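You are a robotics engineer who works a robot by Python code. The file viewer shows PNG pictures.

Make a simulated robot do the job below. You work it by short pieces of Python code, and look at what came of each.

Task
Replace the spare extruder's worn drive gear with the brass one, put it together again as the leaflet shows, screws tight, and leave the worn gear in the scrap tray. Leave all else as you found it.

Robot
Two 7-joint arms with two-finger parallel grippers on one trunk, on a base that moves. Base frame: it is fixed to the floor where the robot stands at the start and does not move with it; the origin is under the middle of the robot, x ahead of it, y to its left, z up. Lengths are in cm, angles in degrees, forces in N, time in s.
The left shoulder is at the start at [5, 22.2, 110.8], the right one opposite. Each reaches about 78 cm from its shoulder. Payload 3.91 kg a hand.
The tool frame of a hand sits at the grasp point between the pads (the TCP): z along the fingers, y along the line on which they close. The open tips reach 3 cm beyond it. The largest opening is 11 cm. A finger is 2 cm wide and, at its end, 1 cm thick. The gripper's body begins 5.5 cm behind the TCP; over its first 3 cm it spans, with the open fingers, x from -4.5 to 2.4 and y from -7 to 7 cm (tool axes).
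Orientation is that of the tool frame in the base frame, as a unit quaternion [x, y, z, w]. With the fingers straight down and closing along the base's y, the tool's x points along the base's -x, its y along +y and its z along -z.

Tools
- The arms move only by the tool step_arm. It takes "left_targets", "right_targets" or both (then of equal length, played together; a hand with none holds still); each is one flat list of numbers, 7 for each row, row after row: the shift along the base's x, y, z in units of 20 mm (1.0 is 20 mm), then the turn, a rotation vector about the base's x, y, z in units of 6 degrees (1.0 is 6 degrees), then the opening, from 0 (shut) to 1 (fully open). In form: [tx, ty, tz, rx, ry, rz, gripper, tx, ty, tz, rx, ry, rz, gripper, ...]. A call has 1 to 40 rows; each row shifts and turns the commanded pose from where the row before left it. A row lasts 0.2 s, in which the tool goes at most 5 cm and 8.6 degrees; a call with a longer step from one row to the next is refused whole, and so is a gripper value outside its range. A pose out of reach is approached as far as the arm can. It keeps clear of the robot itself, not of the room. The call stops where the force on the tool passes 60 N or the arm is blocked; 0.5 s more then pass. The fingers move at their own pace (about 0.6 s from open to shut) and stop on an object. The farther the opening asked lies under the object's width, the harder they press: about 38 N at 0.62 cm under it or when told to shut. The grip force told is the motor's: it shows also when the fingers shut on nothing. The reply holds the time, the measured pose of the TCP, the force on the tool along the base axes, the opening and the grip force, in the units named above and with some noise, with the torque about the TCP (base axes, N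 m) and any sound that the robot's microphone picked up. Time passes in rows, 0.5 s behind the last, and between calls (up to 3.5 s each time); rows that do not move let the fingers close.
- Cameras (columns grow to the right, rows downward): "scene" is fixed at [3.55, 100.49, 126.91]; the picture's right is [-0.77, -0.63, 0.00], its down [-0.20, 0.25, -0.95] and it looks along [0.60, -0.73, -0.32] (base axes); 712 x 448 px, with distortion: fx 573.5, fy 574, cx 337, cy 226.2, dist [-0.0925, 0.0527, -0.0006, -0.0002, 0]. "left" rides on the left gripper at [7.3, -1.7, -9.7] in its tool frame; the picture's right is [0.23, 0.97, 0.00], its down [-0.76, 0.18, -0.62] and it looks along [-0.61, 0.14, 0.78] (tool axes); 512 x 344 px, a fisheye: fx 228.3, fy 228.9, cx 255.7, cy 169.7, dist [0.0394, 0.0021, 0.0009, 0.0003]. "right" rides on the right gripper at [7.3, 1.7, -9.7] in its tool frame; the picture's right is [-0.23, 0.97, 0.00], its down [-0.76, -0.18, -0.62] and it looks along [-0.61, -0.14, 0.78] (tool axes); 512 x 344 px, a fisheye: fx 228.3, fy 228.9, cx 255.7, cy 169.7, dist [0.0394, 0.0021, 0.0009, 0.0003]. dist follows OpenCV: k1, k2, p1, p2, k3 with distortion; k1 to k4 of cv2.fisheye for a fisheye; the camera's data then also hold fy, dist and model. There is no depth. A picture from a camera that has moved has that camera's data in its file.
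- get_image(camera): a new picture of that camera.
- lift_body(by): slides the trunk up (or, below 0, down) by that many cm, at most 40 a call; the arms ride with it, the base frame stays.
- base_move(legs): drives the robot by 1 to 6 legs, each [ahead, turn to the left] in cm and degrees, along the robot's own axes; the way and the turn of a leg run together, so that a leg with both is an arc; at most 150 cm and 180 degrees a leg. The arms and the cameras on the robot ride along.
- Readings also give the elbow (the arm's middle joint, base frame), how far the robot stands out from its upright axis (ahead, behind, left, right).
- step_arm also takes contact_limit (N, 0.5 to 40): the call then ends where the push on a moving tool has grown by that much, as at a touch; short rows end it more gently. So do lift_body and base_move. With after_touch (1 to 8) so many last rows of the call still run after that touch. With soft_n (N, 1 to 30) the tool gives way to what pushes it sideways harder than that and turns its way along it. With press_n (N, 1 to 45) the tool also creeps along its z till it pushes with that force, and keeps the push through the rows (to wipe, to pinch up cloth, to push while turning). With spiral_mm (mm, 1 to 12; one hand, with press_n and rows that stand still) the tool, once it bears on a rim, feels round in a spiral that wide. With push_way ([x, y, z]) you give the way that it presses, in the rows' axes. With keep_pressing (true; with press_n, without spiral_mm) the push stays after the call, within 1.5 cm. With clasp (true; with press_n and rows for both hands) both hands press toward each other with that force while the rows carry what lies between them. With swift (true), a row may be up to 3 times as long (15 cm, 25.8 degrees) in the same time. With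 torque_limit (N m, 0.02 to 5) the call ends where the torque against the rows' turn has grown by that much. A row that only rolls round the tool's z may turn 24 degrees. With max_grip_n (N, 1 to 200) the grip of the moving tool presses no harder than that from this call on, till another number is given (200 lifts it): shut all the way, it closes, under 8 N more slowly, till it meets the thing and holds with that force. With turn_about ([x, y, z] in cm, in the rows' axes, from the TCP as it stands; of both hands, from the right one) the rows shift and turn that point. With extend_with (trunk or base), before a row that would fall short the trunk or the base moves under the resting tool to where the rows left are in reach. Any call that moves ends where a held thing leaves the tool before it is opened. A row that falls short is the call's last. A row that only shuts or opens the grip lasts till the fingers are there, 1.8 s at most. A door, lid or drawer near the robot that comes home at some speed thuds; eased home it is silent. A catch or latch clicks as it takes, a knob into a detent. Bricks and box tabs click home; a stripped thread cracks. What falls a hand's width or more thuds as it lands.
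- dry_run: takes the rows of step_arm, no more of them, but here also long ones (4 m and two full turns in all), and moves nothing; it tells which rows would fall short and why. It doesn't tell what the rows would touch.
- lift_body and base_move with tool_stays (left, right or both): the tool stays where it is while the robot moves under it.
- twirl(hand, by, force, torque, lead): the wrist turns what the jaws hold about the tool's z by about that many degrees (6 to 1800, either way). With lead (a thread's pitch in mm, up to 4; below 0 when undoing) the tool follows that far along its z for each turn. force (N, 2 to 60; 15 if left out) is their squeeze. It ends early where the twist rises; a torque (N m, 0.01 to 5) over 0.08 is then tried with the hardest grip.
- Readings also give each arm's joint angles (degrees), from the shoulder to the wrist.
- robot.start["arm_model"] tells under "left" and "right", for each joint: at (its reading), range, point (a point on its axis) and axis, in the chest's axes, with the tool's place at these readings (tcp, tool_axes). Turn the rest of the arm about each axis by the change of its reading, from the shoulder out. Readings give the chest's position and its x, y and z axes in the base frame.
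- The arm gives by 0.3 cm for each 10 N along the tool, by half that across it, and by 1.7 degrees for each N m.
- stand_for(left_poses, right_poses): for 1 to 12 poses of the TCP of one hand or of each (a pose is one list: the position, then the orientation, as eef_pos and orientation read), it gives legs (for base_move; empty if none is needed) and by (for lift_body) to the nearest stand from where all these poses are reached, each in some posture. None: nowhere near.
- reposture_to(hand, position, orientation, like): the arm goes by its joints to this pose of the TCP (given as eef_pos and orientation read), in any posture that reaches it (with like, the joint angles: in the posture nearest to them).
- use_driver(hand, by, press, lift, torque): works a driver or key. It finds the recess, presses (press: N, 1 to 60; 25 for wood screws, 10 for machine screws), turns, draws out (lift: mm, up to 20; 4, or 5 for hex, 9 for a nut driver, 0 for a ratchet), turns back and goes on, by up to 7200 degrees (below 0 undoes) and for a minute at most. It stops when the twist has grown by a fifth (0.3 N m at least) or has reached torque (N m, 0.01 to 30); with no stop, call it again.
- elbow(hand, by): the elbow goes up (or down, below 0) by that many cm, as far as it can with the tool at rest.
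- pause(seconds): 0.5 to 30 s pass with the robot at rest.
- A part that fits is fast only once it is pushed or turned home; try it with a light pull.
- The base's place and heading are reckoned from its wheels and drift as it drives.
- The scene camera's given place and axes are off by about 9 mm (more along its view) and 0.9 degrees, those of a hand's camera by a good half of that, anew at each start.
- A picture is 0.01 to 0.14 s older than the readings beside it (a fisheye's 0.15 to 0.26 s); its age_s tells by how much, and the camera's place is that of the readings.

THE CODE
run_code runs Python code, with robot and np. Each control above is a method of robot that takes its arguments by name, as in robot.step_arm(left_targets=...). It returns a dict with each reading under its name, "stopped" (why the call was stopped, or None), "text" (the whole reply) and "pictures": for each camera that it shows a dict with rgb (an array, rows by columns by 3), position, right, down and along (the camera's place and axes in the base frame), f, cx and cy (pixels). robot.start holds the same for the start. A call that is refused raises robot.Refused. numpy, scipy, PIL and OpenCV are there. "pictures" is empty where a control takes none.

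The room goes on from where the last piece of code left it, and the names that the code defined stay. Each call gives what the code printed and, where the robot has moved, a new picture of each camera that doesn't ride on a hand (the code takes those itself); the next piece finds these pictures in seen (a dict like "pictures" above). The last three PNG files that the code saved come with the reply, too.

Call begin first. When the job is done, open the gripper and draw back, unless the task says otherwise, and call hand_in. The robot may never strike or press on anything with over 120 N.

Request:
begin()

```text
The code runs in /workdir/runs/start0.
time_s: 0.0
left_eef_pos: [30.19, 45.71, 113.64]
left_orientation: [-0.002, 1.0, 0.0, 0.001]
left_force: [-1.0, 0.1, -0.5]
left_moment: [-0.01, 0.0, -0.03]
left_width: 11.0
left_grip_force: 0.0
left_joint angles: [18.1, 117.5, 1.2, 100.1, 120.3, -104.1, 9.9]
left_elbow: [2.48, 48.39, 124.43]
right_eef_pos: [40.21, 4.14, 109.63]
right_orientation: [-0.001, 1.0, 0.0, -0.001]
right_force: [0.3, 0.1, 0.3]
right_moment: [0.02, -0.03, 0.03]
right_width: 11.01
right_grip_force: 0.1
right_joint angles: [99.7, 2.0, -67.1, 80.1, 96.2, -114.4, 81.4]
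right_elbow: [34.13, -21.26, 116.92]
trunk travel left (down, up): [-35.0, 13.2]
robot x, y, heading: [-0.37, -0.0, 0.0]
stands out: [44.6, 29.3, 55.1, 29.3]
chest position: [-0.01, -0.02, 110.73]
chest axes: [[1.0, 0.0, 0.0], [0.0, 1.0, 0.0], [0.0, 0.0, 1.0]]
at 0 s; pictures: scene
```

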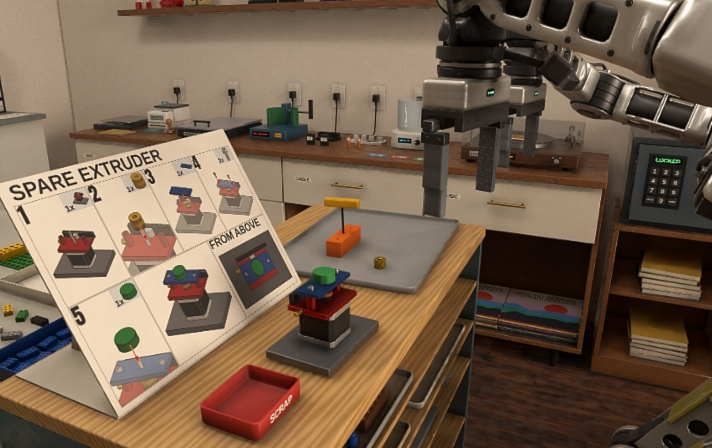

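```python
from PIL import Image
import cv2, json
print(robot.start.keys())
print(robot.start['arm_model'])
def save(p,name,crop=None,scale=1):
    im=Image.fromarray(p['rgb'] if isinstance(p,dict) else p)
    if crop: im=im.crop(crop)
    if scale!=1: im=im.resize((int(im.width*scale),int(im.height*scale)),Image.LANCZOS)
    im.save(name)
S=robot.start['pictures']['scene']
print({k:v for k,v in S.items() if k!='rgb'})
save(S,'s.png',(0,110,480,448),3)
L=robot.get_image(camera='left'); R=robot.get_image(camera='right')
print(L['text'])
print({k:v for k,v in L['pictures']['left'].items() if k!='rgb'})
save(L['pictures']['left'],'l.png',scale=2);save(R['pictures']['right'],'r.png',scale=2)
```

```text
dict_keys(['stopped', 'text', 'time_s', 'left_eef_pos', 'left_orientation', 'left_force', 'left_moment', 'left_width', 'left_grip_force', 'left_joint angles', 'left_elbow', 'right_eef_pos', 'right_orientation', 'right_force', 'right_moment', 'right_width', 'right_grip_force', 'right_joint angles', 'right_elbow', 'trunk travel left (down, up)', 'robot x, y, heading', 'stands out', 'chest position', 'chest axes', 'pictures', 'arm_model'])
{'left': {'at': [18.09, 117.54, 1.15, 100.06, 120.33, -104.12, 9.9], 'range': [[-66.0, 170.0], [-23.0, 147.0], [-147.0, 147.0], [2.0, 144.0], [-164.0, 164.0], [-115.0, 115.0], [-172.0, 172.0]], 'point': [[5.0, 15.78, 0.0], [5.0, 22.22, 0.0], [3.72, 30.14, 3.92], [2.62, 48.59, 13.73], [11.47, 48.82, 16.98], [30.18, 45.61, 21.79], [30.19, 45.61, 16.29]], 'axis': [[0.0, -1.0, 0.0], [0.9506, 0.0, 0.3105], [0.1435, -0.8867, -0.4395], [0.2944, 0.4623, -0.8365], [-0.9554, 0.1641, -0.2455], [-0.1692, -0.9856, -0.0005], [-0.0017, -0.0002, 1.0]], 'slides': [False, False, False, False, False, False, False], 'tcp': [30.21, 45.61, 2.79], 'tool_axes': [[-1.0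, -0.0028, -0.0017], [-0.0028, 1.0, 0.0002], [0.0017, 0.0002, -1.0]]}, 'right': {'at': [99.66, 2.03, -67.08, 80.09, 96.2, -114.35, 81.38], 'range': [[-66.0, 170.0], [-23.0, 147.0], [-147.0, 147.0], [2.0, 144.0], [-164.0, 164.0], [-115.0, 115.0], [-172.0, 172.0]], 'point': [[5.0, -15.78, 0.0], [5.0, -22.22, 0.0], [13.8, -22.54, 1.5], [34.25, -21.43, 5.77], [37.47, -13.52, 9.77], [40.14, 4.12, 17.85], [40.14, 4.12, 12.35]], 'axis': [[0.0, -1.0, 0.0], [0.1679, 0.0, -0.9858], [0.9852, -0.0353, 0.1678], [-0.1682, -0.3892, 0.9057], [0.1367, 0.9007, 0.4124], [0.9887, -0.1501, -0.0001], [-0.0001, 0.0001, -1.0]], 'slides': [False, False, False, False, False, False, False], 'tcp': [40.14, 4.12, -1.15], 'tool_axes': [[-1.0, 0.0001, 0.0001], [0.0001, 1.0, 0.0001], [-0.0001, 0.0001, -1.0]]}}
{'position': array([  3.55, 100.49, 126.91]), 'right': array([-0.7738, -0.6334,  0.    ]), 'down': array([-0.205 ,  0.2505, -0.9462]), 'along': array([ 0.5993, -0.7322, -0.3237]), 'f': 573.5, 'cx': 337.0, 'cy': 226.2, 'fy': 574.0, 'dist': array([-0.0925,  0.0527, -0.0006, -0.0002,  0.    ]), 'model': 'radial', 'age_s': 0.041}
taken
{'position': array([ 22.99,  43.96, 123.3 ]), 'right': array([-0.2301,  0.9732, -0.0013]), 'down': array([0.7598, 0.1804, 0.6247]), 'along': array([ 0.6082,  0.1427, -0.7808]), 'f': 228.3, 'cx': 255.7, 'cy': 169.7, 'fy': 228.9, 'dist': array([0.0394, 0.0021, 0.0009, 0.0003]), 'model': 'fisheye', 'age_s': 0.192}
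at 0 s; pictures: s.png, l.png, r.png
```

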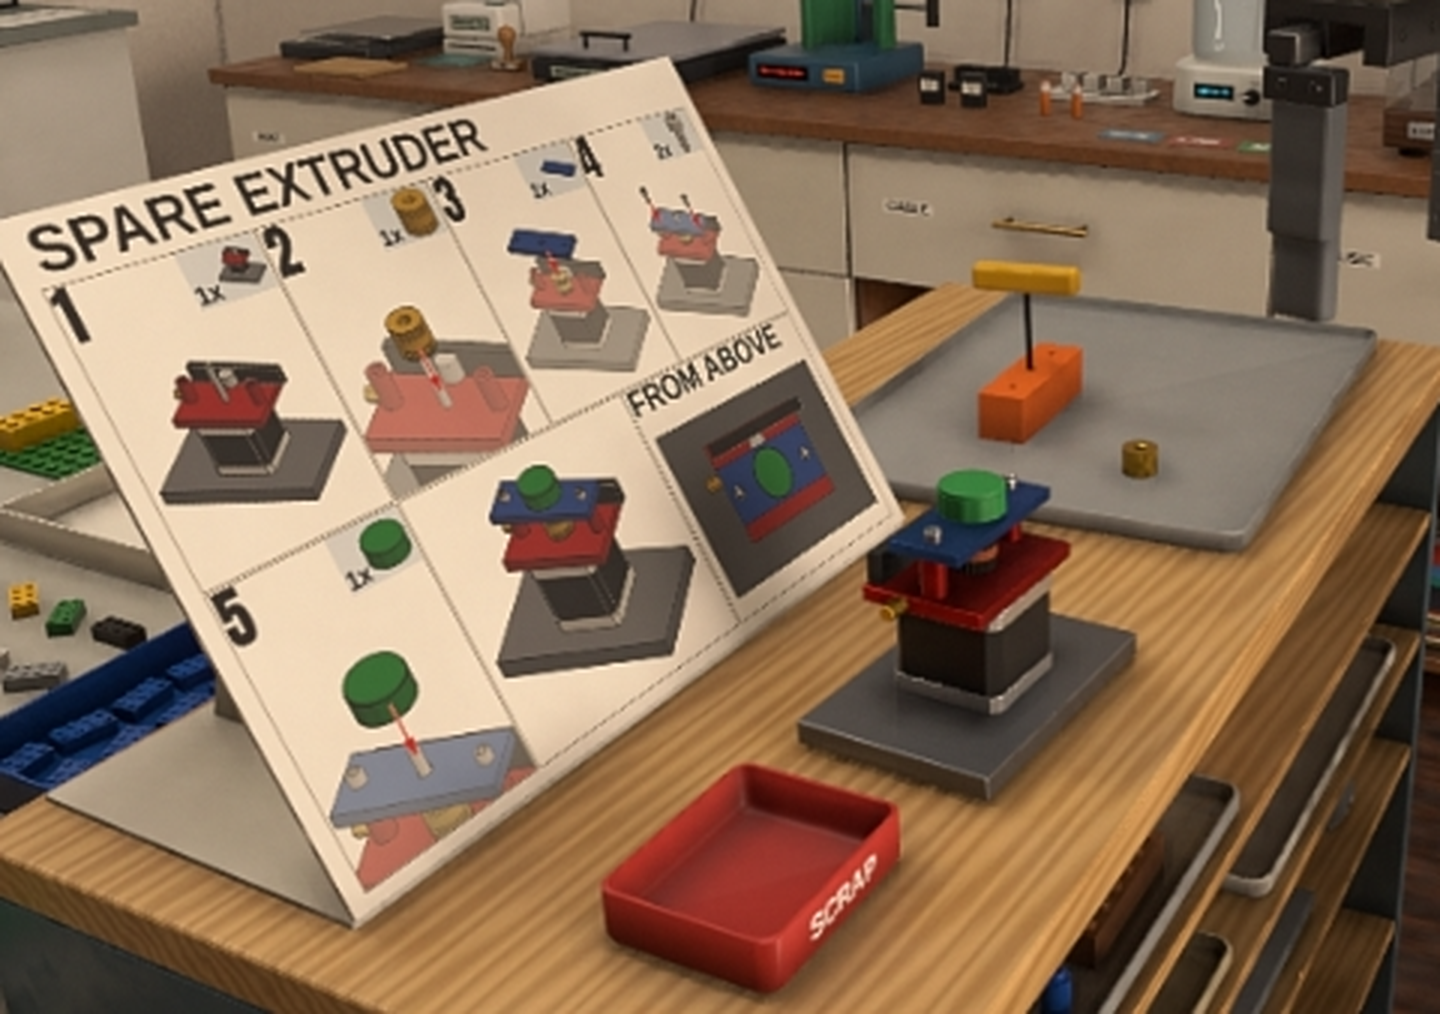

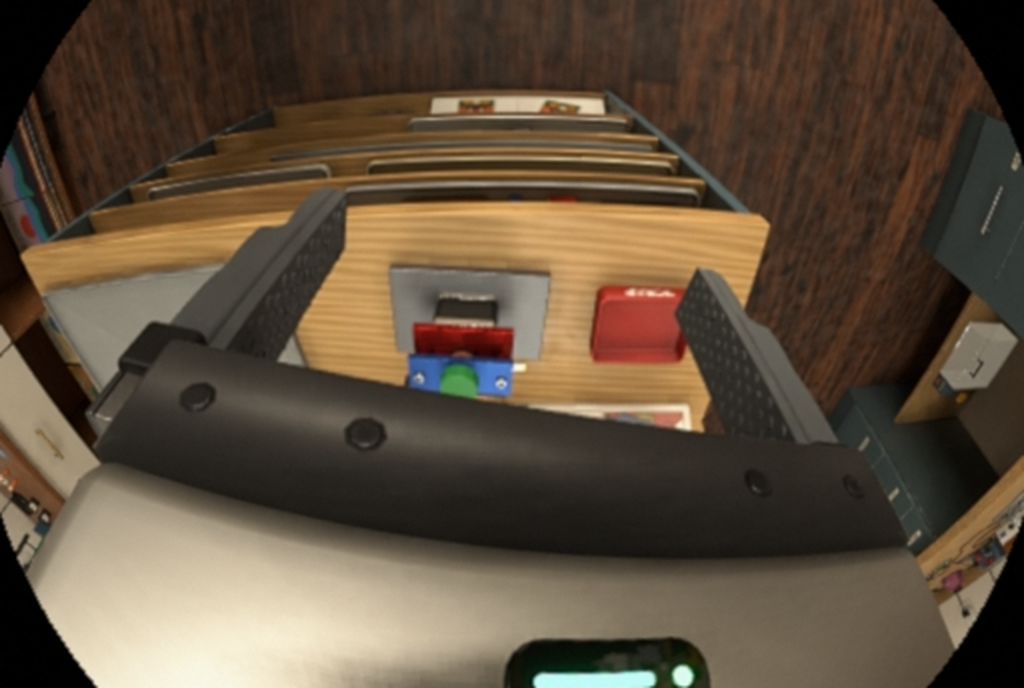

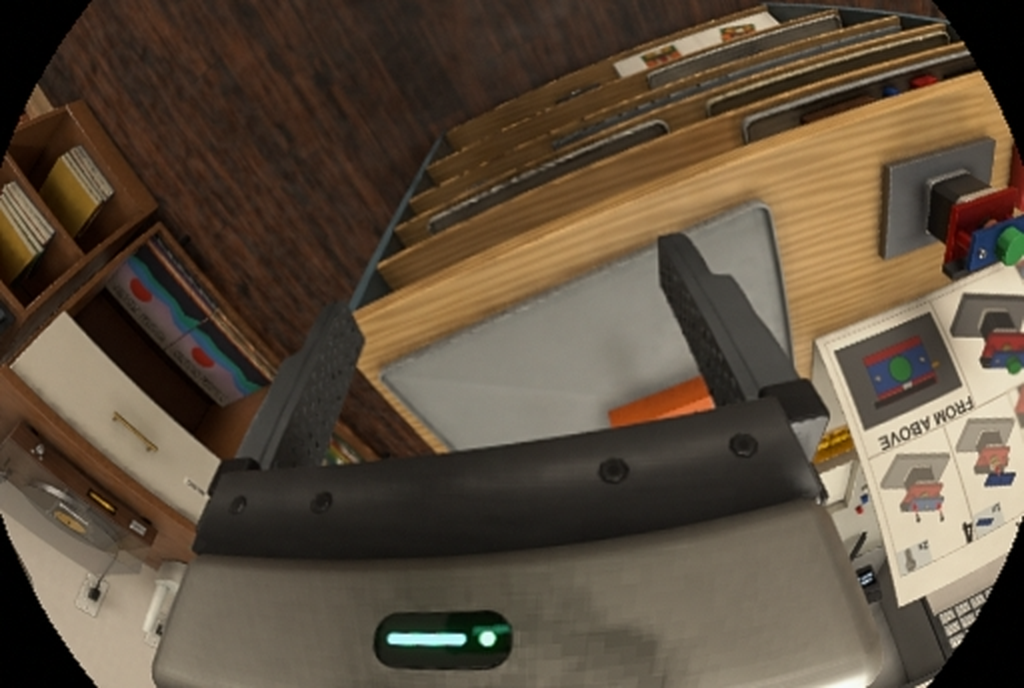

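```python
import time
from scipy.spatial.transform import Rotation as Rot
np.set_printoptions(precision=2,suppress=True,linewidth=160)
def Kof(p): return np.array([[p['f'],0,p['cx']],[0,p.get('fy',p['f']),p['cy']],[0,0,1.]])
def Rof(p):
    M=np.array([p['right'],p['down'],p['along']],float).T
    u,s,vt=np.linalg.svd(M); return u@vt
def ray(p,uv):
    pt=np.array(uv,float).reshape(-1,1,2)
    if p['model']=='fisheye': n=cv2.fisheye.undistortPoints(pt,Kof(p),np.array(p['dist'],float)[:4])
    else: n=cv2.undistortPoints(pt,Kof(p),np.array(p['dist'],float))
    n=n.reshape(-1,2); d=np.c_[n,np.ones(len(n))]@Rof(p).T
    d/=np.linalg.norm(d,axis=1)[:,None]
    return d[0] if np.ndim(uv)==1 else d
def proj(p,X):
    X=np.array(X,float); c=(X.reshape(-1,3)-p['position'])@Rof(p)
    if p['model']=='fisheye':
        r=np.hypot(c[:,0],c[:,1])+1e-12; th=np.arctan2(r,c[:,2]); k=p['dist']
        td=th*(1+k[0]*th**2+k[1]*th**4+k[2]*th**6+k[3]*th**8)
        uv=np.c_[p['f']*td*c[:,0]/r+p['cx'],p['fy']*td*c[:,1]/r+p['cy']]
    else:
        uv=cv2.projectPoints(c.reshape(-1,1,3),np.zeros(3),np.zeros(3),Kof(p),np.array(p['dist'],float))[0].reshape(-1,2)
    return uv[0] if X.ndim==1 else uv
def onz(p,uv,z):
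    d=ray(p,uv); o=np.array(p['position'])
    if d.ndim==1: return o+d*(z-o[2])/d[2]
    return o+d*((z-o[2])/d[:,2])[:,None]
def tri(obs):
    A=np.zeros((3,3));b=np.zeros(3)
    for p,uv in obs:
        d=ray(p,uv);P=np.eye(3)-np.outer(d,d);A+=P;b+=P@np.array(p['position'])
    X=np.linalg.solve(A,b)
    return X,[np.round(proj(p,X)-np.array(uv),1) for p,uv in obs]
l0=L['pictures']['left'];r0=R['pictures']['right']
def sc(u,v): return (u/3,110+v/3)
print('knob',tri([(S,sc(971,484)),(l0,(230,191)),(r0,(507,123))]))
print('screwL',tri([(S,sc(932,530)),(l0,(251,191.5))]))
print('screwR',tri([(S,sc(1011,480)),(l0,(209,189)),(r0,(492,126))]))
print('base corner near left',tri([(S,sc(990,780)),(l0,(275,136.5)),(r0,(497,70))]))
print('base corner near right',tri([(S,sc(1136,632)),(l0,(195,133)),(r0,(443,83))]))
print('tray corner',tri([(S,sc(1243,543)),(r0,(384,101))]))
print('table corner',tri([(S,sc(1450,345)),(l0,(12,126)),(r0,(177,157))]))
```

```text
knob (array([50.89, 45.68, 95.38]), [array([-0.6,  1.5]), array([-1.6,  2.3]), array([ 0.4, -2.1])])
screwL (array([49.85, 49.44, 94.98]), [array([-0.2, -0.2]), array([-0. , -0.2])])
screwR (array([51.55, 42.16, 94.62]), [array([-1.4, -1.1]), array([-0.5,  0.4]), array([-0.4, -1.9])])
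base corner near left (array([44.5 , 52.28, 85.54]), [array([-2. ,  1.6]), array([-2.7,  3.4]), array([ 0.6, -4. ])])
base corner near right (array([47.18, 37.13, 85.31]), [array([0.6, 2.3]), array([-1.5,  3. ]), array([ 0.5, -1.9])])
tray corner (array([49.38, 24.16, 85.37]), [array([-1.3, -1. ]), array([-0.6, -1.5])])
table corner (array([ 53.05, -13.73,  86.14]), [array([7. , 0.3]), array([3.3, 2.5]), array([0.5, 3.1])])
at 0 s; pictures: none, as the robot has not moved
```

```python
zt=84.3
for n,uv in dict(edge1=sc(1030,1014),edge2=sc(1440,380),far=sc(945,284),leaf_l=sc(355,925),leaf_r=sc(903,520),stand=sc(48,797),gear=sc(1140,470),holder_a=sc(1022,442),holder_b=sc(980,436),holder_c=sc(1082,392),scrap_a=sc(775,990),scrap_b=sc(608,945),scrap_c=sc(897,862),basea=sc(990,797),baseb=sc(1136,652),basec=sc(799,740),tr1=sc(1243,548),tr2=sc(1378,340),tr3=sc(1010,298)).items():
    print(n,onz(S,uv,zt))
for uv in [(12,126),(200,101),(383,108)]: print('edge l',onz(l0,uv,zt))
print('leaf top right',tri([(S,sc(667,57)),(r0,(449,302))]))
print('leaf bot right',tri([(S,sc(903,520)),(r0,(408,170))]))
o=onz(S,sc(1030,425),zt)
print(o)
d=ray(S,sc(1027,277)); t=(o[0]-S['position'][0])/d[0]; print('handle',S['position']+d*t)
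```

```text
edge1 [34.86 61.15 84.3 ]
edge2 [ 53.7  -10.25  84.3 ]
far [97.69 -5.56 84.3 ]
leaf_l [58.21 74.18 84.3 ]
leaf_r [67.52 32.46 84.3 ]
stand [76.6  78.36 84.3 ]
gear [61.03 17.33 84.3 ]
holder_a [69.82 18.39 84.3 ]
holder_b [72.65 19.33 84.3 ]
holder_c [72.48  8.29 84.3 ]
scrap_a [42.92 66.12 84.3 ]
scrap_b [49.71 68.47 84.3 ]
scrap_c [44.83 57.44 84.3 ]
basea [44.92 51.39 84.3 ]
baseb [47.51 36.79 84.3 ]
basec [54.7  53.45 84.3 ]
tr1 [49.82 22.98 84.3 ]
tr2 [ 61.6  -15.61  84.3 ]
tr3 [90.79 -5.96 84.3 ]
edge l [ 53.91 -17.89  84.3 ]
edge l [40.09 37.48 84.3 ]
edge l [32.31 72.07 84.3 ]
leaf top right (array([ 82.72,  35.62, 110.82]), [array([-0.2, -1.1]), array([-0.2, -0.9])])
leaf bot right (array([67.44, 32.68, 84.56]), [array([-0.6, -0.8]), array([-0.3, -0.7])])
[71.33 15.65 84.3 ]
handle [71.33 16.03 94.82]
at 0 s; pictures: none, as the robot has not moved
```

```python
st=dict(robot.start); G={'left':1.0,'right':1.0}
def upd(r):
    for k,v in r.items():
        if k not in('pictures',): st[k]=v
    return r
def P(h): return np.array(st[h+'_eef_pos'],float)
def Q(h): return Rot.from_quat(st[h+'_orientation'])
def brief(r,hs=('left','right')):
    s='t=%s stopped=%s'%(r.get('time_s'),r.get('stopped'))
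    for h in hs:
        if h+'_eef_pos' in r:
            q=Rot.from_quat(r[h+'_orientation']).as_matrix()
            s+='\n %s pos %s z %s yaw %.1f F %s M %s w %.2f g %.1f j %s'%(h,r[h+'_eef_pos'],np.round(q[:,2],3).tolist(),np.degrees(np.arctan2(-q[0,1],q[1,1])),r[h+'_force'],r[h+'_moment'],r[h+'_width'],r[h+'_grip_force'],np.round(r[h+'_joint angles']).astype(int).tolist())
    known=('time_s','left_','right_','trunk','robot x','stands out','chest')
    ex=[l for l in r['text'].split('\n') if not l.startswith(known)]
    if ex: s+='\n '+' | '.join(ex)
    print(s)
DOWN=Rot.from_quat([0,1,0,0])
def down(yaw,pitch=0,roll=0):
    # yaw about z; pitch>0: fingers tip forward (away from the camera side)
    return Rot.from_euler('z',yaw,degrees=True)*Rot.from_euler('y',-pitch,degrees=True)*Rot.from_euler('x',roll,degrees=True)*DOWN
def mkrows(h,pos=None,R=None,grip=None,v=2.5,w=6,n=None):
    dp=np.zeros(3) if pos is None else np.array(pos,float)-P(h)
    dr=np.zeros(3) if R is None else np.degrees((R*Q(h).inv()).as_rotvec())
    if n is None: n=max(1,int(np.ceil(np.linalg.norm(dp)/v)),int(np.ceil(np.linalg.norm(dr)/w)))
    g=G[h] if grip is None else grip
    return [list(dp/n/2)+list(dr/n/6)+[g] for i in range(n)]
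def run(h,rows,quiet=False,**kw):
    r=None
    for i in range(0,len(rows),40):
        r=upd(robot.step_arm(**{h+'_targets':[float(x) for row in rows[i:i+40] for x in row]},**kw))
        G[h]=rows[min(i+39,len(rows)-1)][6]
        if r['stopped']: break
    if not quiet or r['stopped']: brief(r,(h,))
    return r
def move(h,pos=None,R=None,grip=None,v=2.5,w=6,hold=0,quiet=False,**kw):
    rows=mkrows(h,pos,R,grip,v,w); rows+=[[0]*6+[rows[-1][6]]]*hold
    return run(h,rows,quiet,**kw)
def rel(h,d,**kw): return move(h,P(h)+np.array(d,float),**kw)
def grip(h,cm,n=3,**kw): return run(h,[[0]*6+[cm/11.]]*n,**kw)
def dry(h,pos=None,R=None):
    rows=mkrows(h,pos,R,v=4,w=8)
    r=robot.dry_run(**{h+'_targets':[float(x) for row in rows for x in row]}); print(r['text']); return r
def pic(c): return robot.get_image(camera=c)['pictures'][c]
def show(p,name,scale=2,crop=None,flip=False):
    im=Image.fromarray(p['rgb'] if isinstance(p,dict) else p)
    if crop: im=im.crop(crop)
    im=im.resize((int(im.width*scale),int(im.height*scale)),Image.BICUBIC)
    if flip: im=im.rotate(180)
    im.save(name)
dry('left',[28,40,116],down(120))
move('left',[28,40,116],down(120))
a=pic('left');show(a,'a.png',flip=True)
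```

```text
every row is in reach
t=4.5 stopped=None
 left pos [27.95, 39.73, 115.89] z [0.002, -0.001, -1.0] yaw 120.3 F [-0.4, 0.5, -0.2] M [0.0, -0.01, 0.04] w 11.00 g 0.0 j [20, 132, -2, 108, 135, -97, 132]
 left joints allow a turn about the tool's z of: [320.0, -50.0]
at 4 s; pictures: scene, a.png
```

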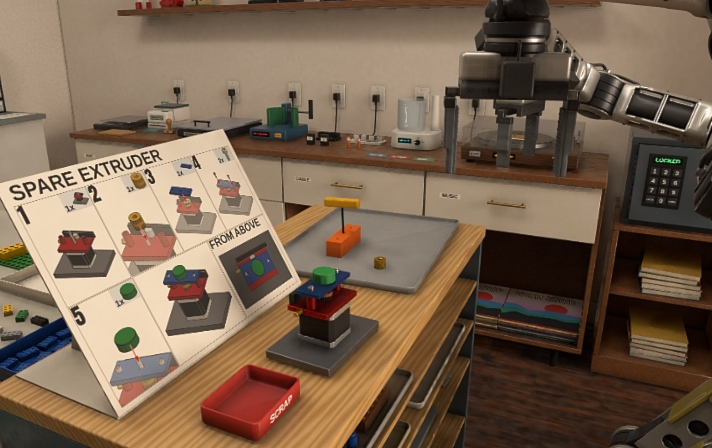

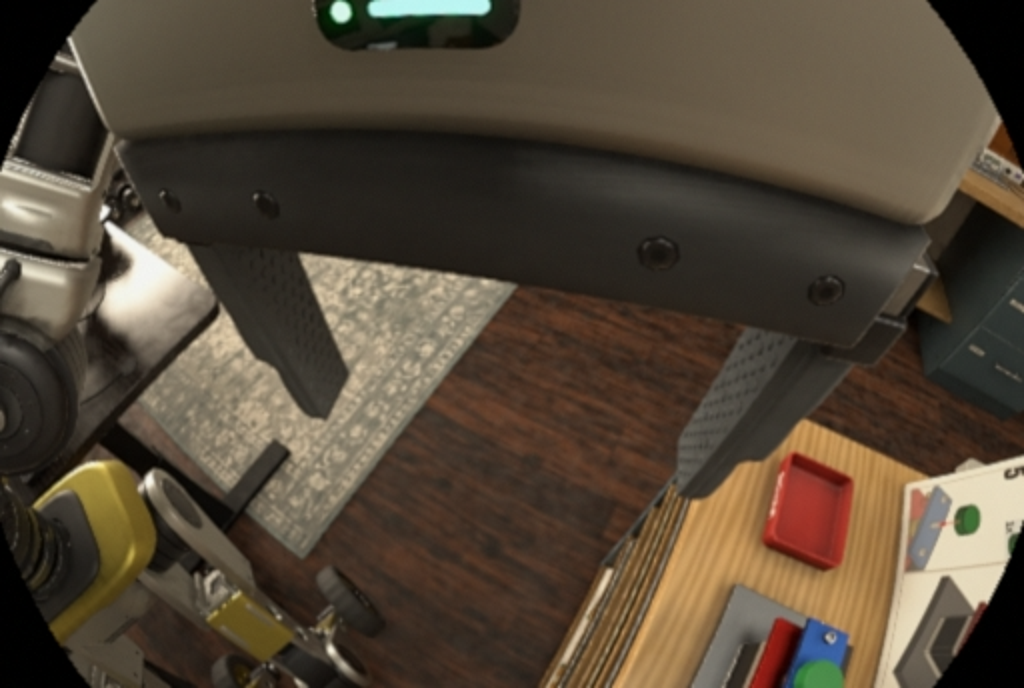

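```python
def fl(u,v,s=2): return (511.5-(u+.5)/s+.0,343.5-(v+.5)/s)
for n,uv,z in [('corner',(218,310),72),('corner',(218,310),45),('edge',(105,222),72),('edge2',(60,465),72),('foot',(285,445),2),('foot2',(215,520),2),('rug',(303,555),0),('wheel',(380,625),5),('wheel',(325,570),8)]:
    print(n,z,onz(a,fl(*uv),z))
print(st['stands out'],st['left_elbow'])
```

```text
corner 72 [-41.43  34.4   72.  ]
corner 45 [-79.02  34.35  45.  ]
edge 72 [-112.37   18.2    72.  ]
edge2 72 [-33.88  -5.46  72.  ]
foot 2 [-59.3   27.18   2.  ]
foot2 2 [-53.66  -5.41   2.  ]
rug 0 [-26.54  11.64   0.  ]
wheel 5 [ 4.48 17.12  5.  ]
wheel 8 [-15.37  15.5    8.  ]
[44.6, 29.3, 51.2, 29.3] [-0.3, 44.49, 130.02]
at 4 s; pictures: none, as the robot has not moved
```

```python
move('right',[41,-14,114],down(0))
move('left',[41,14,114],down(0))
print(st['stands out'],st['left_elbow'],st['right_elbow'])
```

```text
t=6.6 stopped=None
 right pos [41.04, -13.9, 114.21] z [-0.002, 0.002, -1.0] yaw 0.1 F [1.0, 1.2, 0.2] M [0.02, 0.0, 0.02] w 11.01 g 0.0 j [123, 35, -91, 93, 118, -105, 62]
 right joints allow a turn about the tool's z of: [130.0, -240.0]
t=11.2 stopped=None
 left pos [41.11, 13.86, 113.9] z [0.002, 0.002, -1.0] yaw -0.2 F [0.5, 0.6, 1.5] M [-0.01, 0.0, -0.01] w 11.00 g 0.1 j [-46, 147, 74, 93, 126, -97, 57]
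 left joints allow a turn about the tool's z of: [230.0, -110.0]
[45.7, 29.3, 43.7, 43.6] [24.4, 36.97, 128.69] [26.16, -37.78, 124.51]
at 11 s; pictures: scene
```

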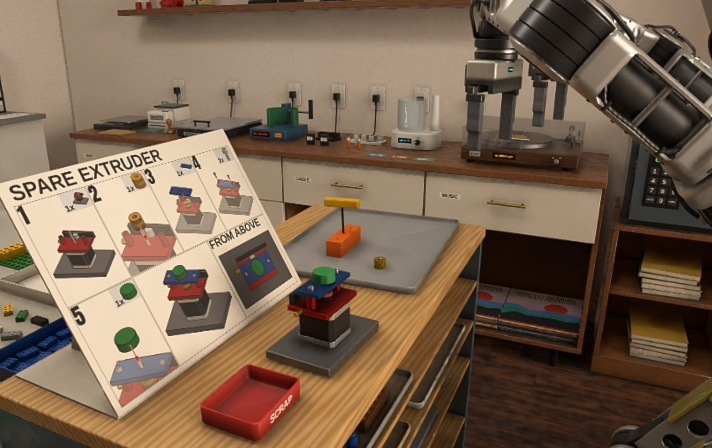

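```python
try:
    r=upd(robot.reposture_to(hand='left',position=[41,20,116],orientation=[0,1,0,0],like=[123,35,-91,93,118,-105,62])); brief(r)
except robot.Refused as e: print(e)
print(st['stands out'],st['left_elbow'],st['right_elbow'],st['chest position'])
```

```text
t=17.6 stopped=None
 left pos [40.99, 19.94, 116.01] z [-0.002, 0.0, -1.0] yaw -0.1 F [-0.3, 0.8, -1.2] M [0.01, -0.01, 0.01] w 11.00 g 0.0 j [121, 42, -86, 92, 116, -113, 56]
 right pos [41.04, -14.01, 114.16] z [-0.002, -0.0, -1.0] yaw 0.1 F [-0.3, -0.6, -0.2] M [-0.02, 0.01, -0.03] w 11.01 g 0.1 j [123, 35, -92, 93, 119, -105, 62]
[45.8, 29.3, 47.2, 43.7] [24.93, 40.74, 122.99] [26.66, -37.41, 124.54] [-0.01, 0.02, 110.89]
at 18 s; pictures: scene
```

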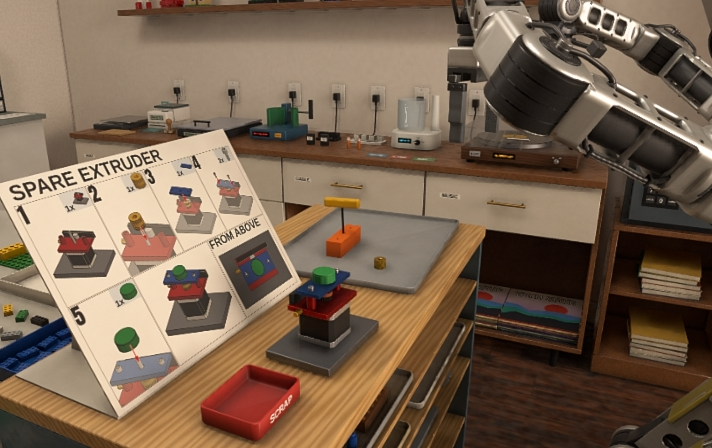

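```python
r=upd(robot.base_move(legs=[[0,84],[24,0],[0,-70.5]])); brief(r); print(st['robot x, y, heading'])
a=pic('right');b=pic('left');show(a,'a.png',flip=True);show(b,'b.png',flip=True)
```

```text
t=26.2 stopped=None
 left pos [36.55, 53.73, 115.99] z [-0.002, -0.0, -1.0] yaw 14.0 F [0.6, 0.5, 0.5] M [-0.03, -0.01, -0.03] w 11.00 g 0.1 j [122, 42, -88, 92, 116, -112, 56]
 right pos [44.85, 20.71, 114.15] z [0.002, 0.0, -1.0] yaw 14.0 F [-0.7, 0.1, -0.2] M [0.0, 0.03, 0.0] w 11.01 g 0.0 j [123, 35, -91, 93, 119, -105, 62]
[1.36, 24.33, 14.1]
at 26 s; pictures: scene, a.png, b.png
```

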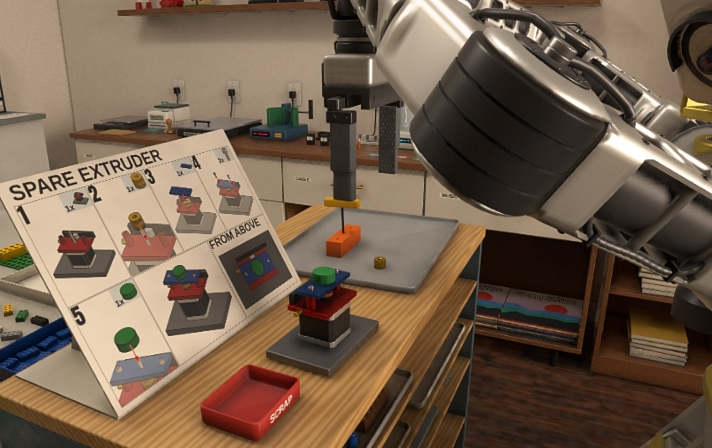

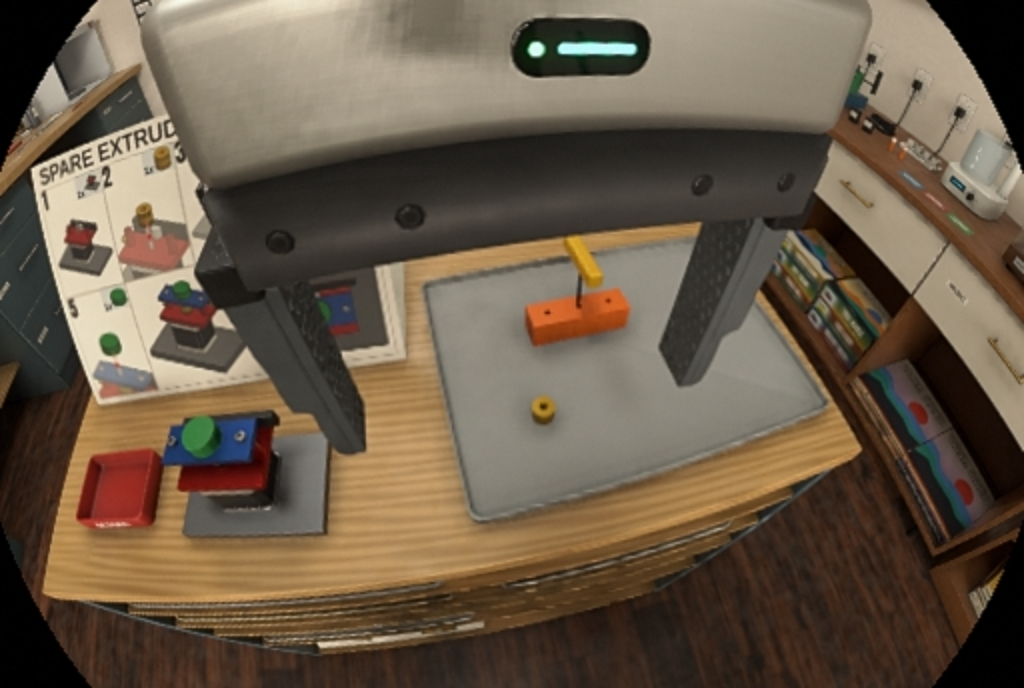

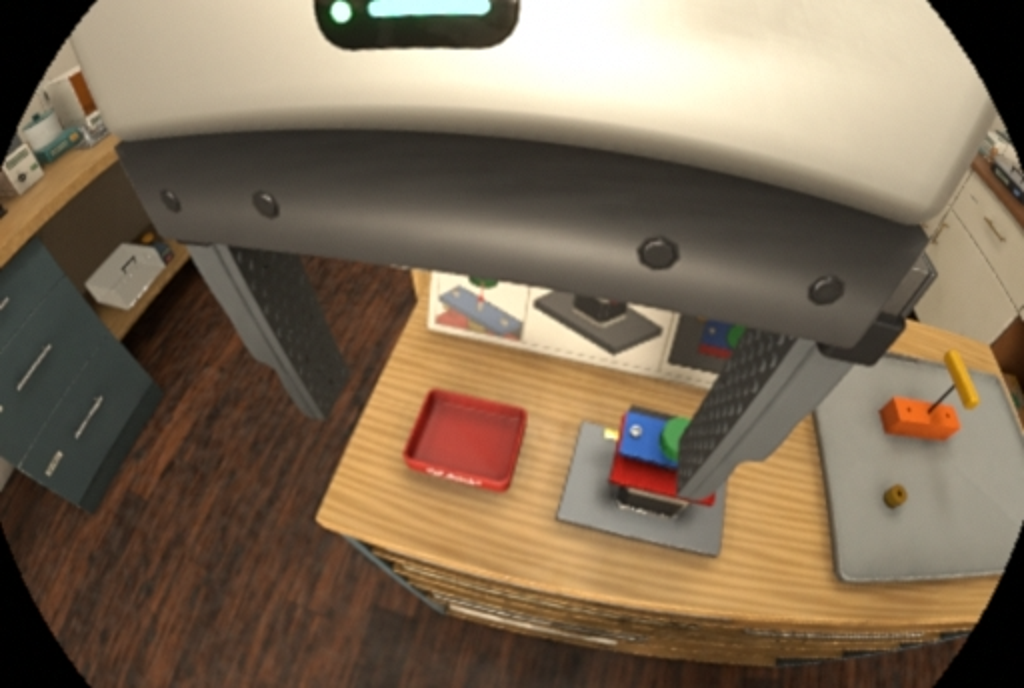

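```python
r=upd(robot.base_move(legs=[[5,0]])); print(r['stopped'],st['robot x, y, heading'])
HD=13.5
eu=np.array([np.cos(np.radians(HD)),np.sin(np.radians(HD)),0]);ev=np.array([-eu[1],eu[0],0]);ez=np.array([0,0,1.])
def W(u,v,z): return eu*u+ev*v+ez*z
def T(X): X=np.array(X); return np.array([X@eu,X@ev,X[...,2]]).T
print(T(P('left')),T(P('right')))
move('left',W(48,54,114),down(HD))
dry('right',W(70,27,109),down(HD,35))
```

```text
None [6.56, 25.25, 14.1]
[ 53.04  43.63 115.91] [ 53.49   9.69 114.14]
t=29.0 stopped=None
 left pos [34.12, 63.75, 113.99] z [0.002, 0.0, -1.0] yaw 13.4 F [0.0, -0.5, 0.9] M [-0.01, -0.04, -0.03] w 11.00 g 0.1 j [133, 63, -99, 104, 117, -113, 45]
 left joints allow a turn about the tool's z of: [210.0, -130.0]
every row is in reach
at 29 s; pictures: scene
```

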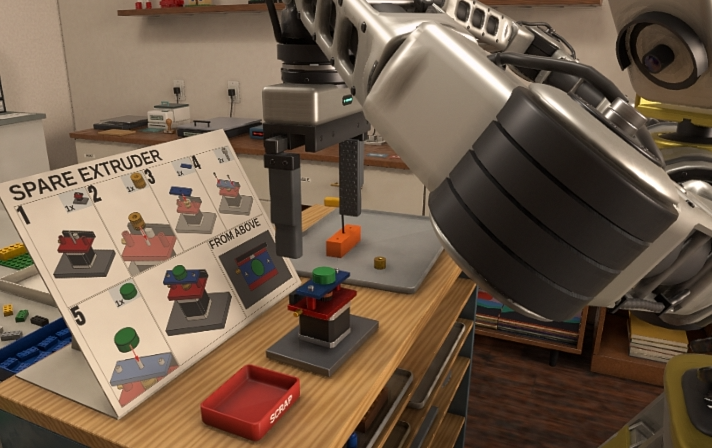

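```python
move('right',W(73,27,110),down(HD,40))
a=pic('right')
move('right',W(73,40,110),down(HD,40))
b=pic('right')
def rect(p,o,ex,ey,w,h,s):
    # plane picture: origin o top-left, ex right, ey down, size w x h cm, s px per cm
    xs,ys=np.meshgrid((np.arange(int(w*s))+.5)/s,(np.arange(int(h*s))+.5)/s)
    X=np.array(o)+xs[...,None]*np.array(ex)+ys[...,None]*np.array(ey)
    uv=proj(p,X.reshape(-1,3)).reshape(xs.shape+(2,)).astype(np.float32)
    return cv2.remap(p['rgb'],uv[...,0],uv[...,1],cv2.INTER_CUBIC)
ld=-(eu*0.5+ez*0.866)
Image.fromarray(rect(a,W(89,60,111.5),-ev,ld,46,32,30)).save('a.png')
Image.fromarray(rect(b,W(89,60,111.5),-ev,ld,46,32,30)).save('b.png')
```

```text
t=31.6 stopped=None
 right pos [64.71, 43.44, 110.11] z [0.624, 0.151, -0.767] yaw 13.7 F [-0.7, 0.4, 0.0] M [0.01, -0.05, -0.02] w 11.01 g 0.0 j [114, 0, -101, 62, 81, -73, 65]
 right joints allow a turn about the tool's z of: [110.0, -230.0]
t=33.1 stopped=None
 right pos [62.32, 53.17, 109.89] z [0.625, 0.154, -0.765] yaw 13.6 F [0.1, 0.3, 0.2] M [0.02, 0.0, 0.04] w 11.01 g 0.0 j [108, -23, -92, 30, 73, -76, 56]
 right hand out of reach, approached as far as the arm can: row 5 (row 5: joint 2 at its end (1 is at the shoulder); short by 0.8 cm and 0.0 degrees) | right joints allow a turn about the tool's z of: [110.0, -230.0]
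at 33 s; pictures: scene, a.png, b.png
```

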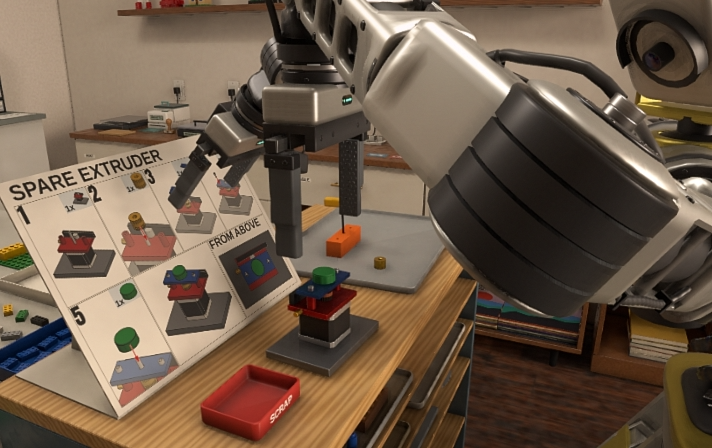

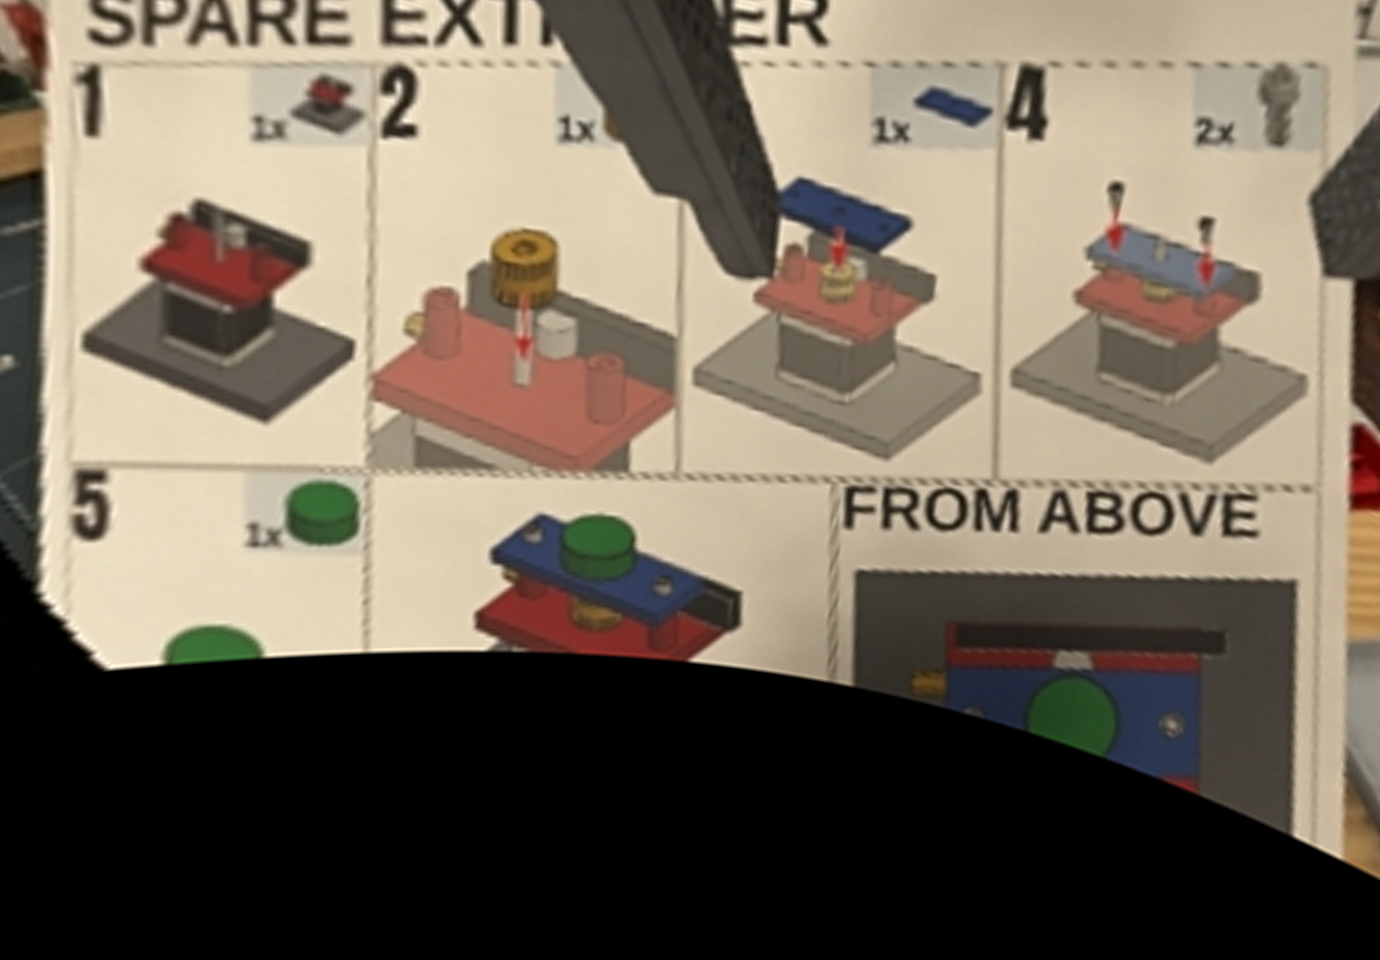

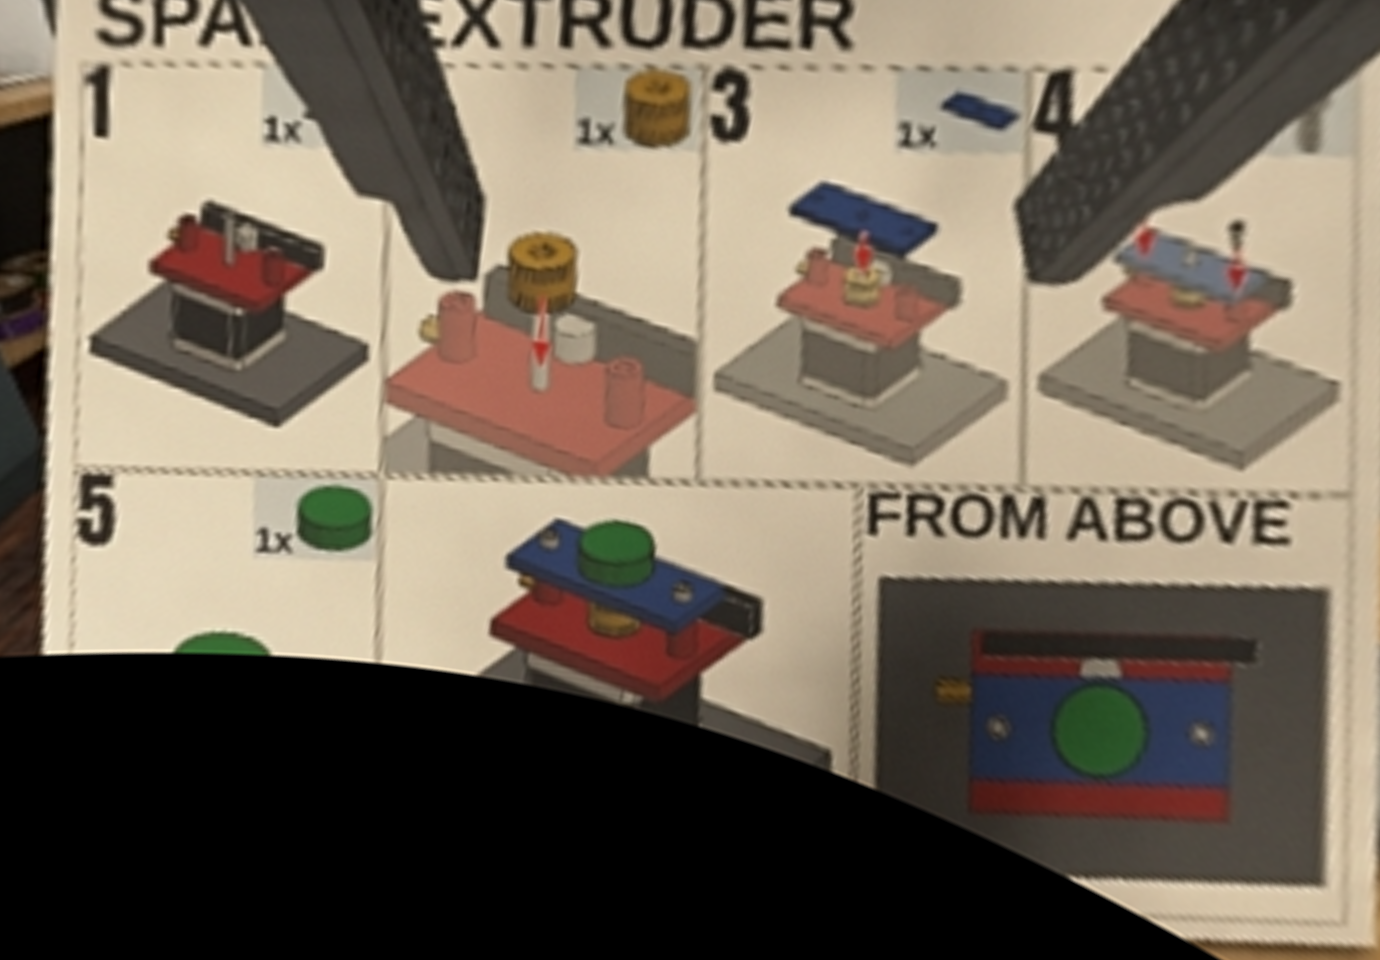

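```python
move('right',W(60,30,108),down(HD))
move('right',W(60,32.5,101.5),down(HD),hold=2)
for i in range(4):
    a=pic('right'); print(a['position'],np.round(a['along'],4).tolist(),a['age_s'])
show(a,'a.png',flip=True,scale=2.5)
```

```text
t=35.0 stopped=None
 right pos [51.11, 42.99, 108.06] z [0.004, -0.003, -1.0] yaw 13.7 F [-0.8, -0.1, -0.8] M [-0.02, 0.01, 0.03] w 11.01 g 0.0 j [105, -5, -79, 56, 97, -106, 64]
 right joints allow a turn about the tool's z of: [110.0, -230.0]
t=36.0 stopped=None
 right pos [50.92, 45.69, 101.42] z [-0.0, 0.004, -1.0] yaw 13.7 F [0.0, 0.3, -0.5] M [-0.02, -0.04, -0.02] w 11.01 g 0.0 j [98, -8, -82, 56, 93, -100, 65]
 right joints allow a turn about the tool's z of: [110.0, -230.0]
[ 43.39  45.49 111.21] [0.6231, 0.0074, -0.7821] 0.189
[ 43.39  45.49 111.21] [0.6231, 0.0074, -0.7821] 0.189
[ 43.39  45.49 111.21] [0.6231, 0.0074, -0.7821] 0.189
[ 43.39  45.49 111.21] [0.6231, 0.0074, -0.7821] 0.189
at 36 s; pictures: scene, a.png
```

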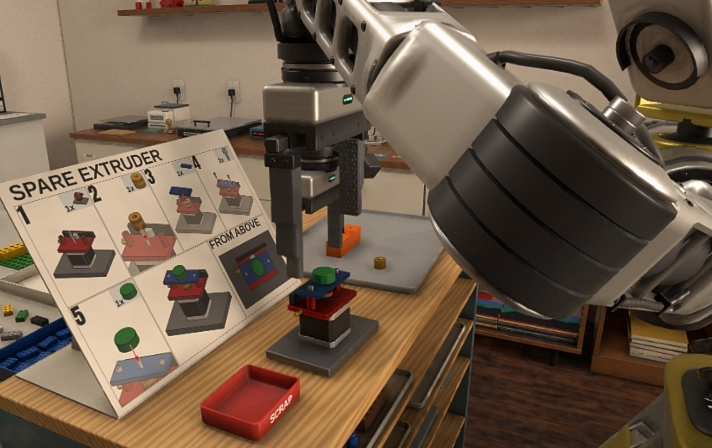

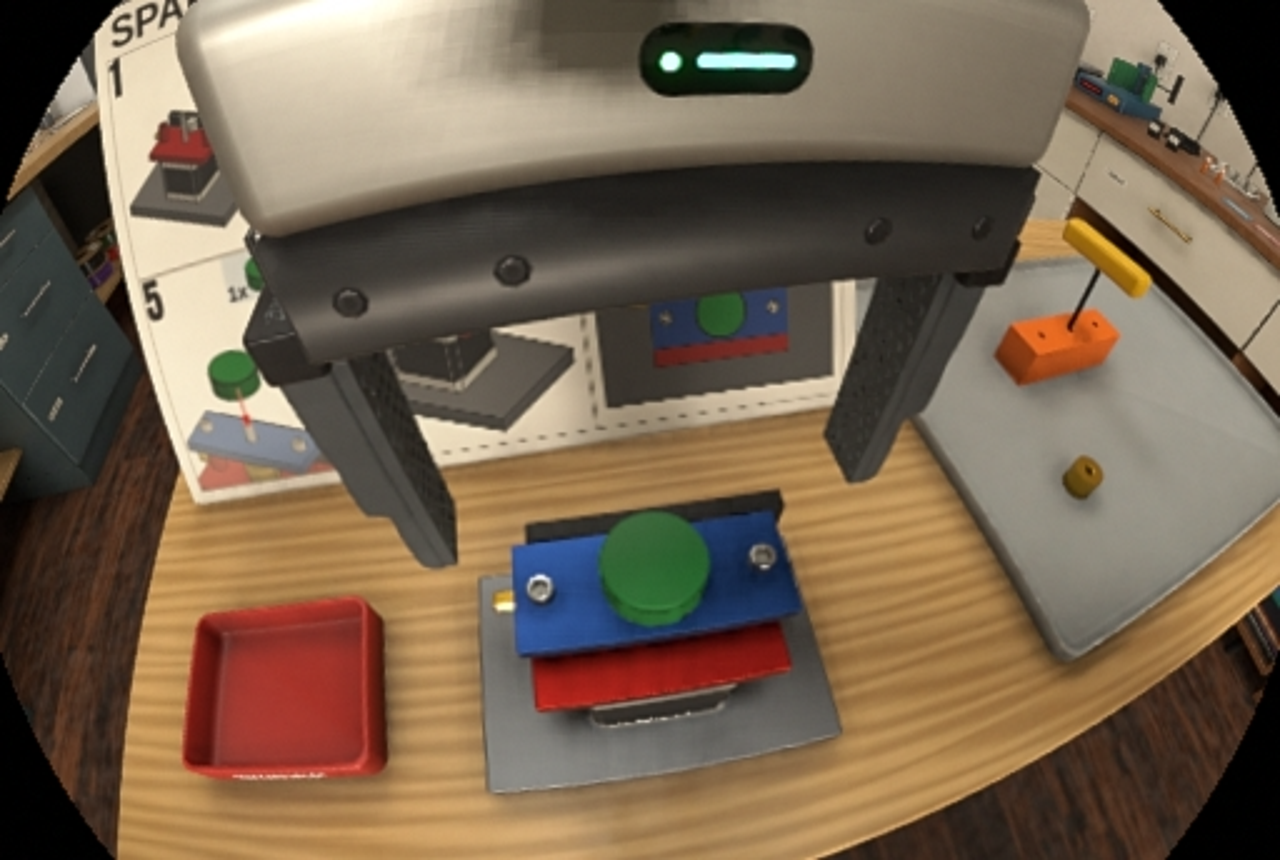

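```python
ps=[];qs=[];ims=[];cp=[]
for i in range(8):
    r=upd(robot.pause(seconds=0.5)); ps.append(P('right')); qs.append(st['right_orientation'])
    p=pic('right'); ims.append(p['rgb'].astype(float))
    cp.append(np.r_[Q('right').inv().apply(p['position']-P('right')),Q('right').inv().apply(p['along']),Q('right').inv().apply(p['right'])])
with np.printoptions(precision=4):
    print(np.array(ps));print(np.array(qs));print(np.array(cp))
print(np.std(ims,axis=0).mean(), np.abs(pic('right')['rgb']-ims[-1]).mean())
print(r['text'])
```

```text
[[ 50.95  45.67 101.47]
 [ 50.95  45.67 101.47]
 [ 50.95  45.67 101.47]
 [ 50.94  45.67 101.47]
 [ 50.94  45.67 101.47]
 [ 50.94  45.67 101.47]
 [ 50.94  45.67 101.47]
 [ 50.94  45.67 101.47]]
[[-0.119  0.993  0.002  0.   ]
 [-0.114  0.993  0.002 -0.001]
 [-0.114  0.993  0.002 -0.001]
 [-0.114  0.993  0.002 -0.001]
 [-0.114  0.993  0.002 -0.001]
 [-0.114  0.993  0.002 -0.001]
 [-0.114  0.993  0.002 -0.001]
 [-0.114  0.993  0.002 -0.001]]
[[ 7.3812  1.6187 -9.7772 -0.6073 -0.1426  0.7816 -0.229   0.9735 -0.0004]
 [ 7.3849  1.7247 -9.6615 -0.6096 -0.142   0.78   -0.2292  0.9734 -0.002 ]
 [ 7.3849  1.7247 -9.6615 -0.6095 -0.142   0.7801 -0.2292  0.9734 -0.0019]
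 [ 7.3752  1.7224 -9.6616 -0.6095 -0.142   0.78   -0.2291  0.9734 -0.0019]
 [ 7.3752  1.7224 -9.6616 -0.6095 -0.142   0.78   -0.2291  0.9734 -0.0019]
 [ 7.3752  1.7224 -9.6616 -0.6095 -0.142   0.78   -0.2291  0.9734 -0.0019]
 [ 7.3752  1.7224 -9.6616 -0.6095 -0.142   0.78   -0.2291  0.9734 -0.0019]
 [ 7.3752  1.7224 -9.6616 -0.6095 -0.142   0.78   -0.2291  0.9734 -0.0019]]
6.159240402215678 8.785548010537791
time_s: 40.1
left_eef_pos: [34.36, 63.76, 114.14]
left_orientation: [-0.118, 0.993, 0.0, 0.0]
left_force: [0.3, -0.4, -0.1]
left_mean force: [0.02, -0.01, 0.06]
left_moment: [-0.01, 0.02, 0.0]
left_width: 11.0
left_grip_force: 0.1
left_joint angles: [132.8, 62.5, -99.0, 103.8, 117.2, -113.1, 44.7]
left_elbow: [10.92, 75.73, 120.79]
right_eef_pos: [50.94, 45.67, 101.47]
right_orientation: [-0.114, 0.993, 0.002, -0.001]
right_force: [0.5, 0.4, -0.1]
right_mean force: [-0.09, -0.03, -0.23]
right_moment: [0.03, -0.03, -0.03]
right_width: 11.01
right_grip_force: 0.1
right_joint angles: [98.3, -8.2, -81.8, 55.6, 93.0, -100.1, 65.7]
right_elbow: [43.31, 18.29, 115.19]
trunk travel left (down, up): [-35.0, 13.3]
robot x, y, heading: [6.59, 25.26, 14.1]
stands out: [52.3, 29.3, 54.2, 29.3]
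chest position: [6.65, 25.65, 110.76]
chest axes: [[0.9696, 0.2448, 0.0], [-0.2448, 0.9696, 0.0], [0.0, 0.0, 1.0]]
at 40 s; pictures: scene
```

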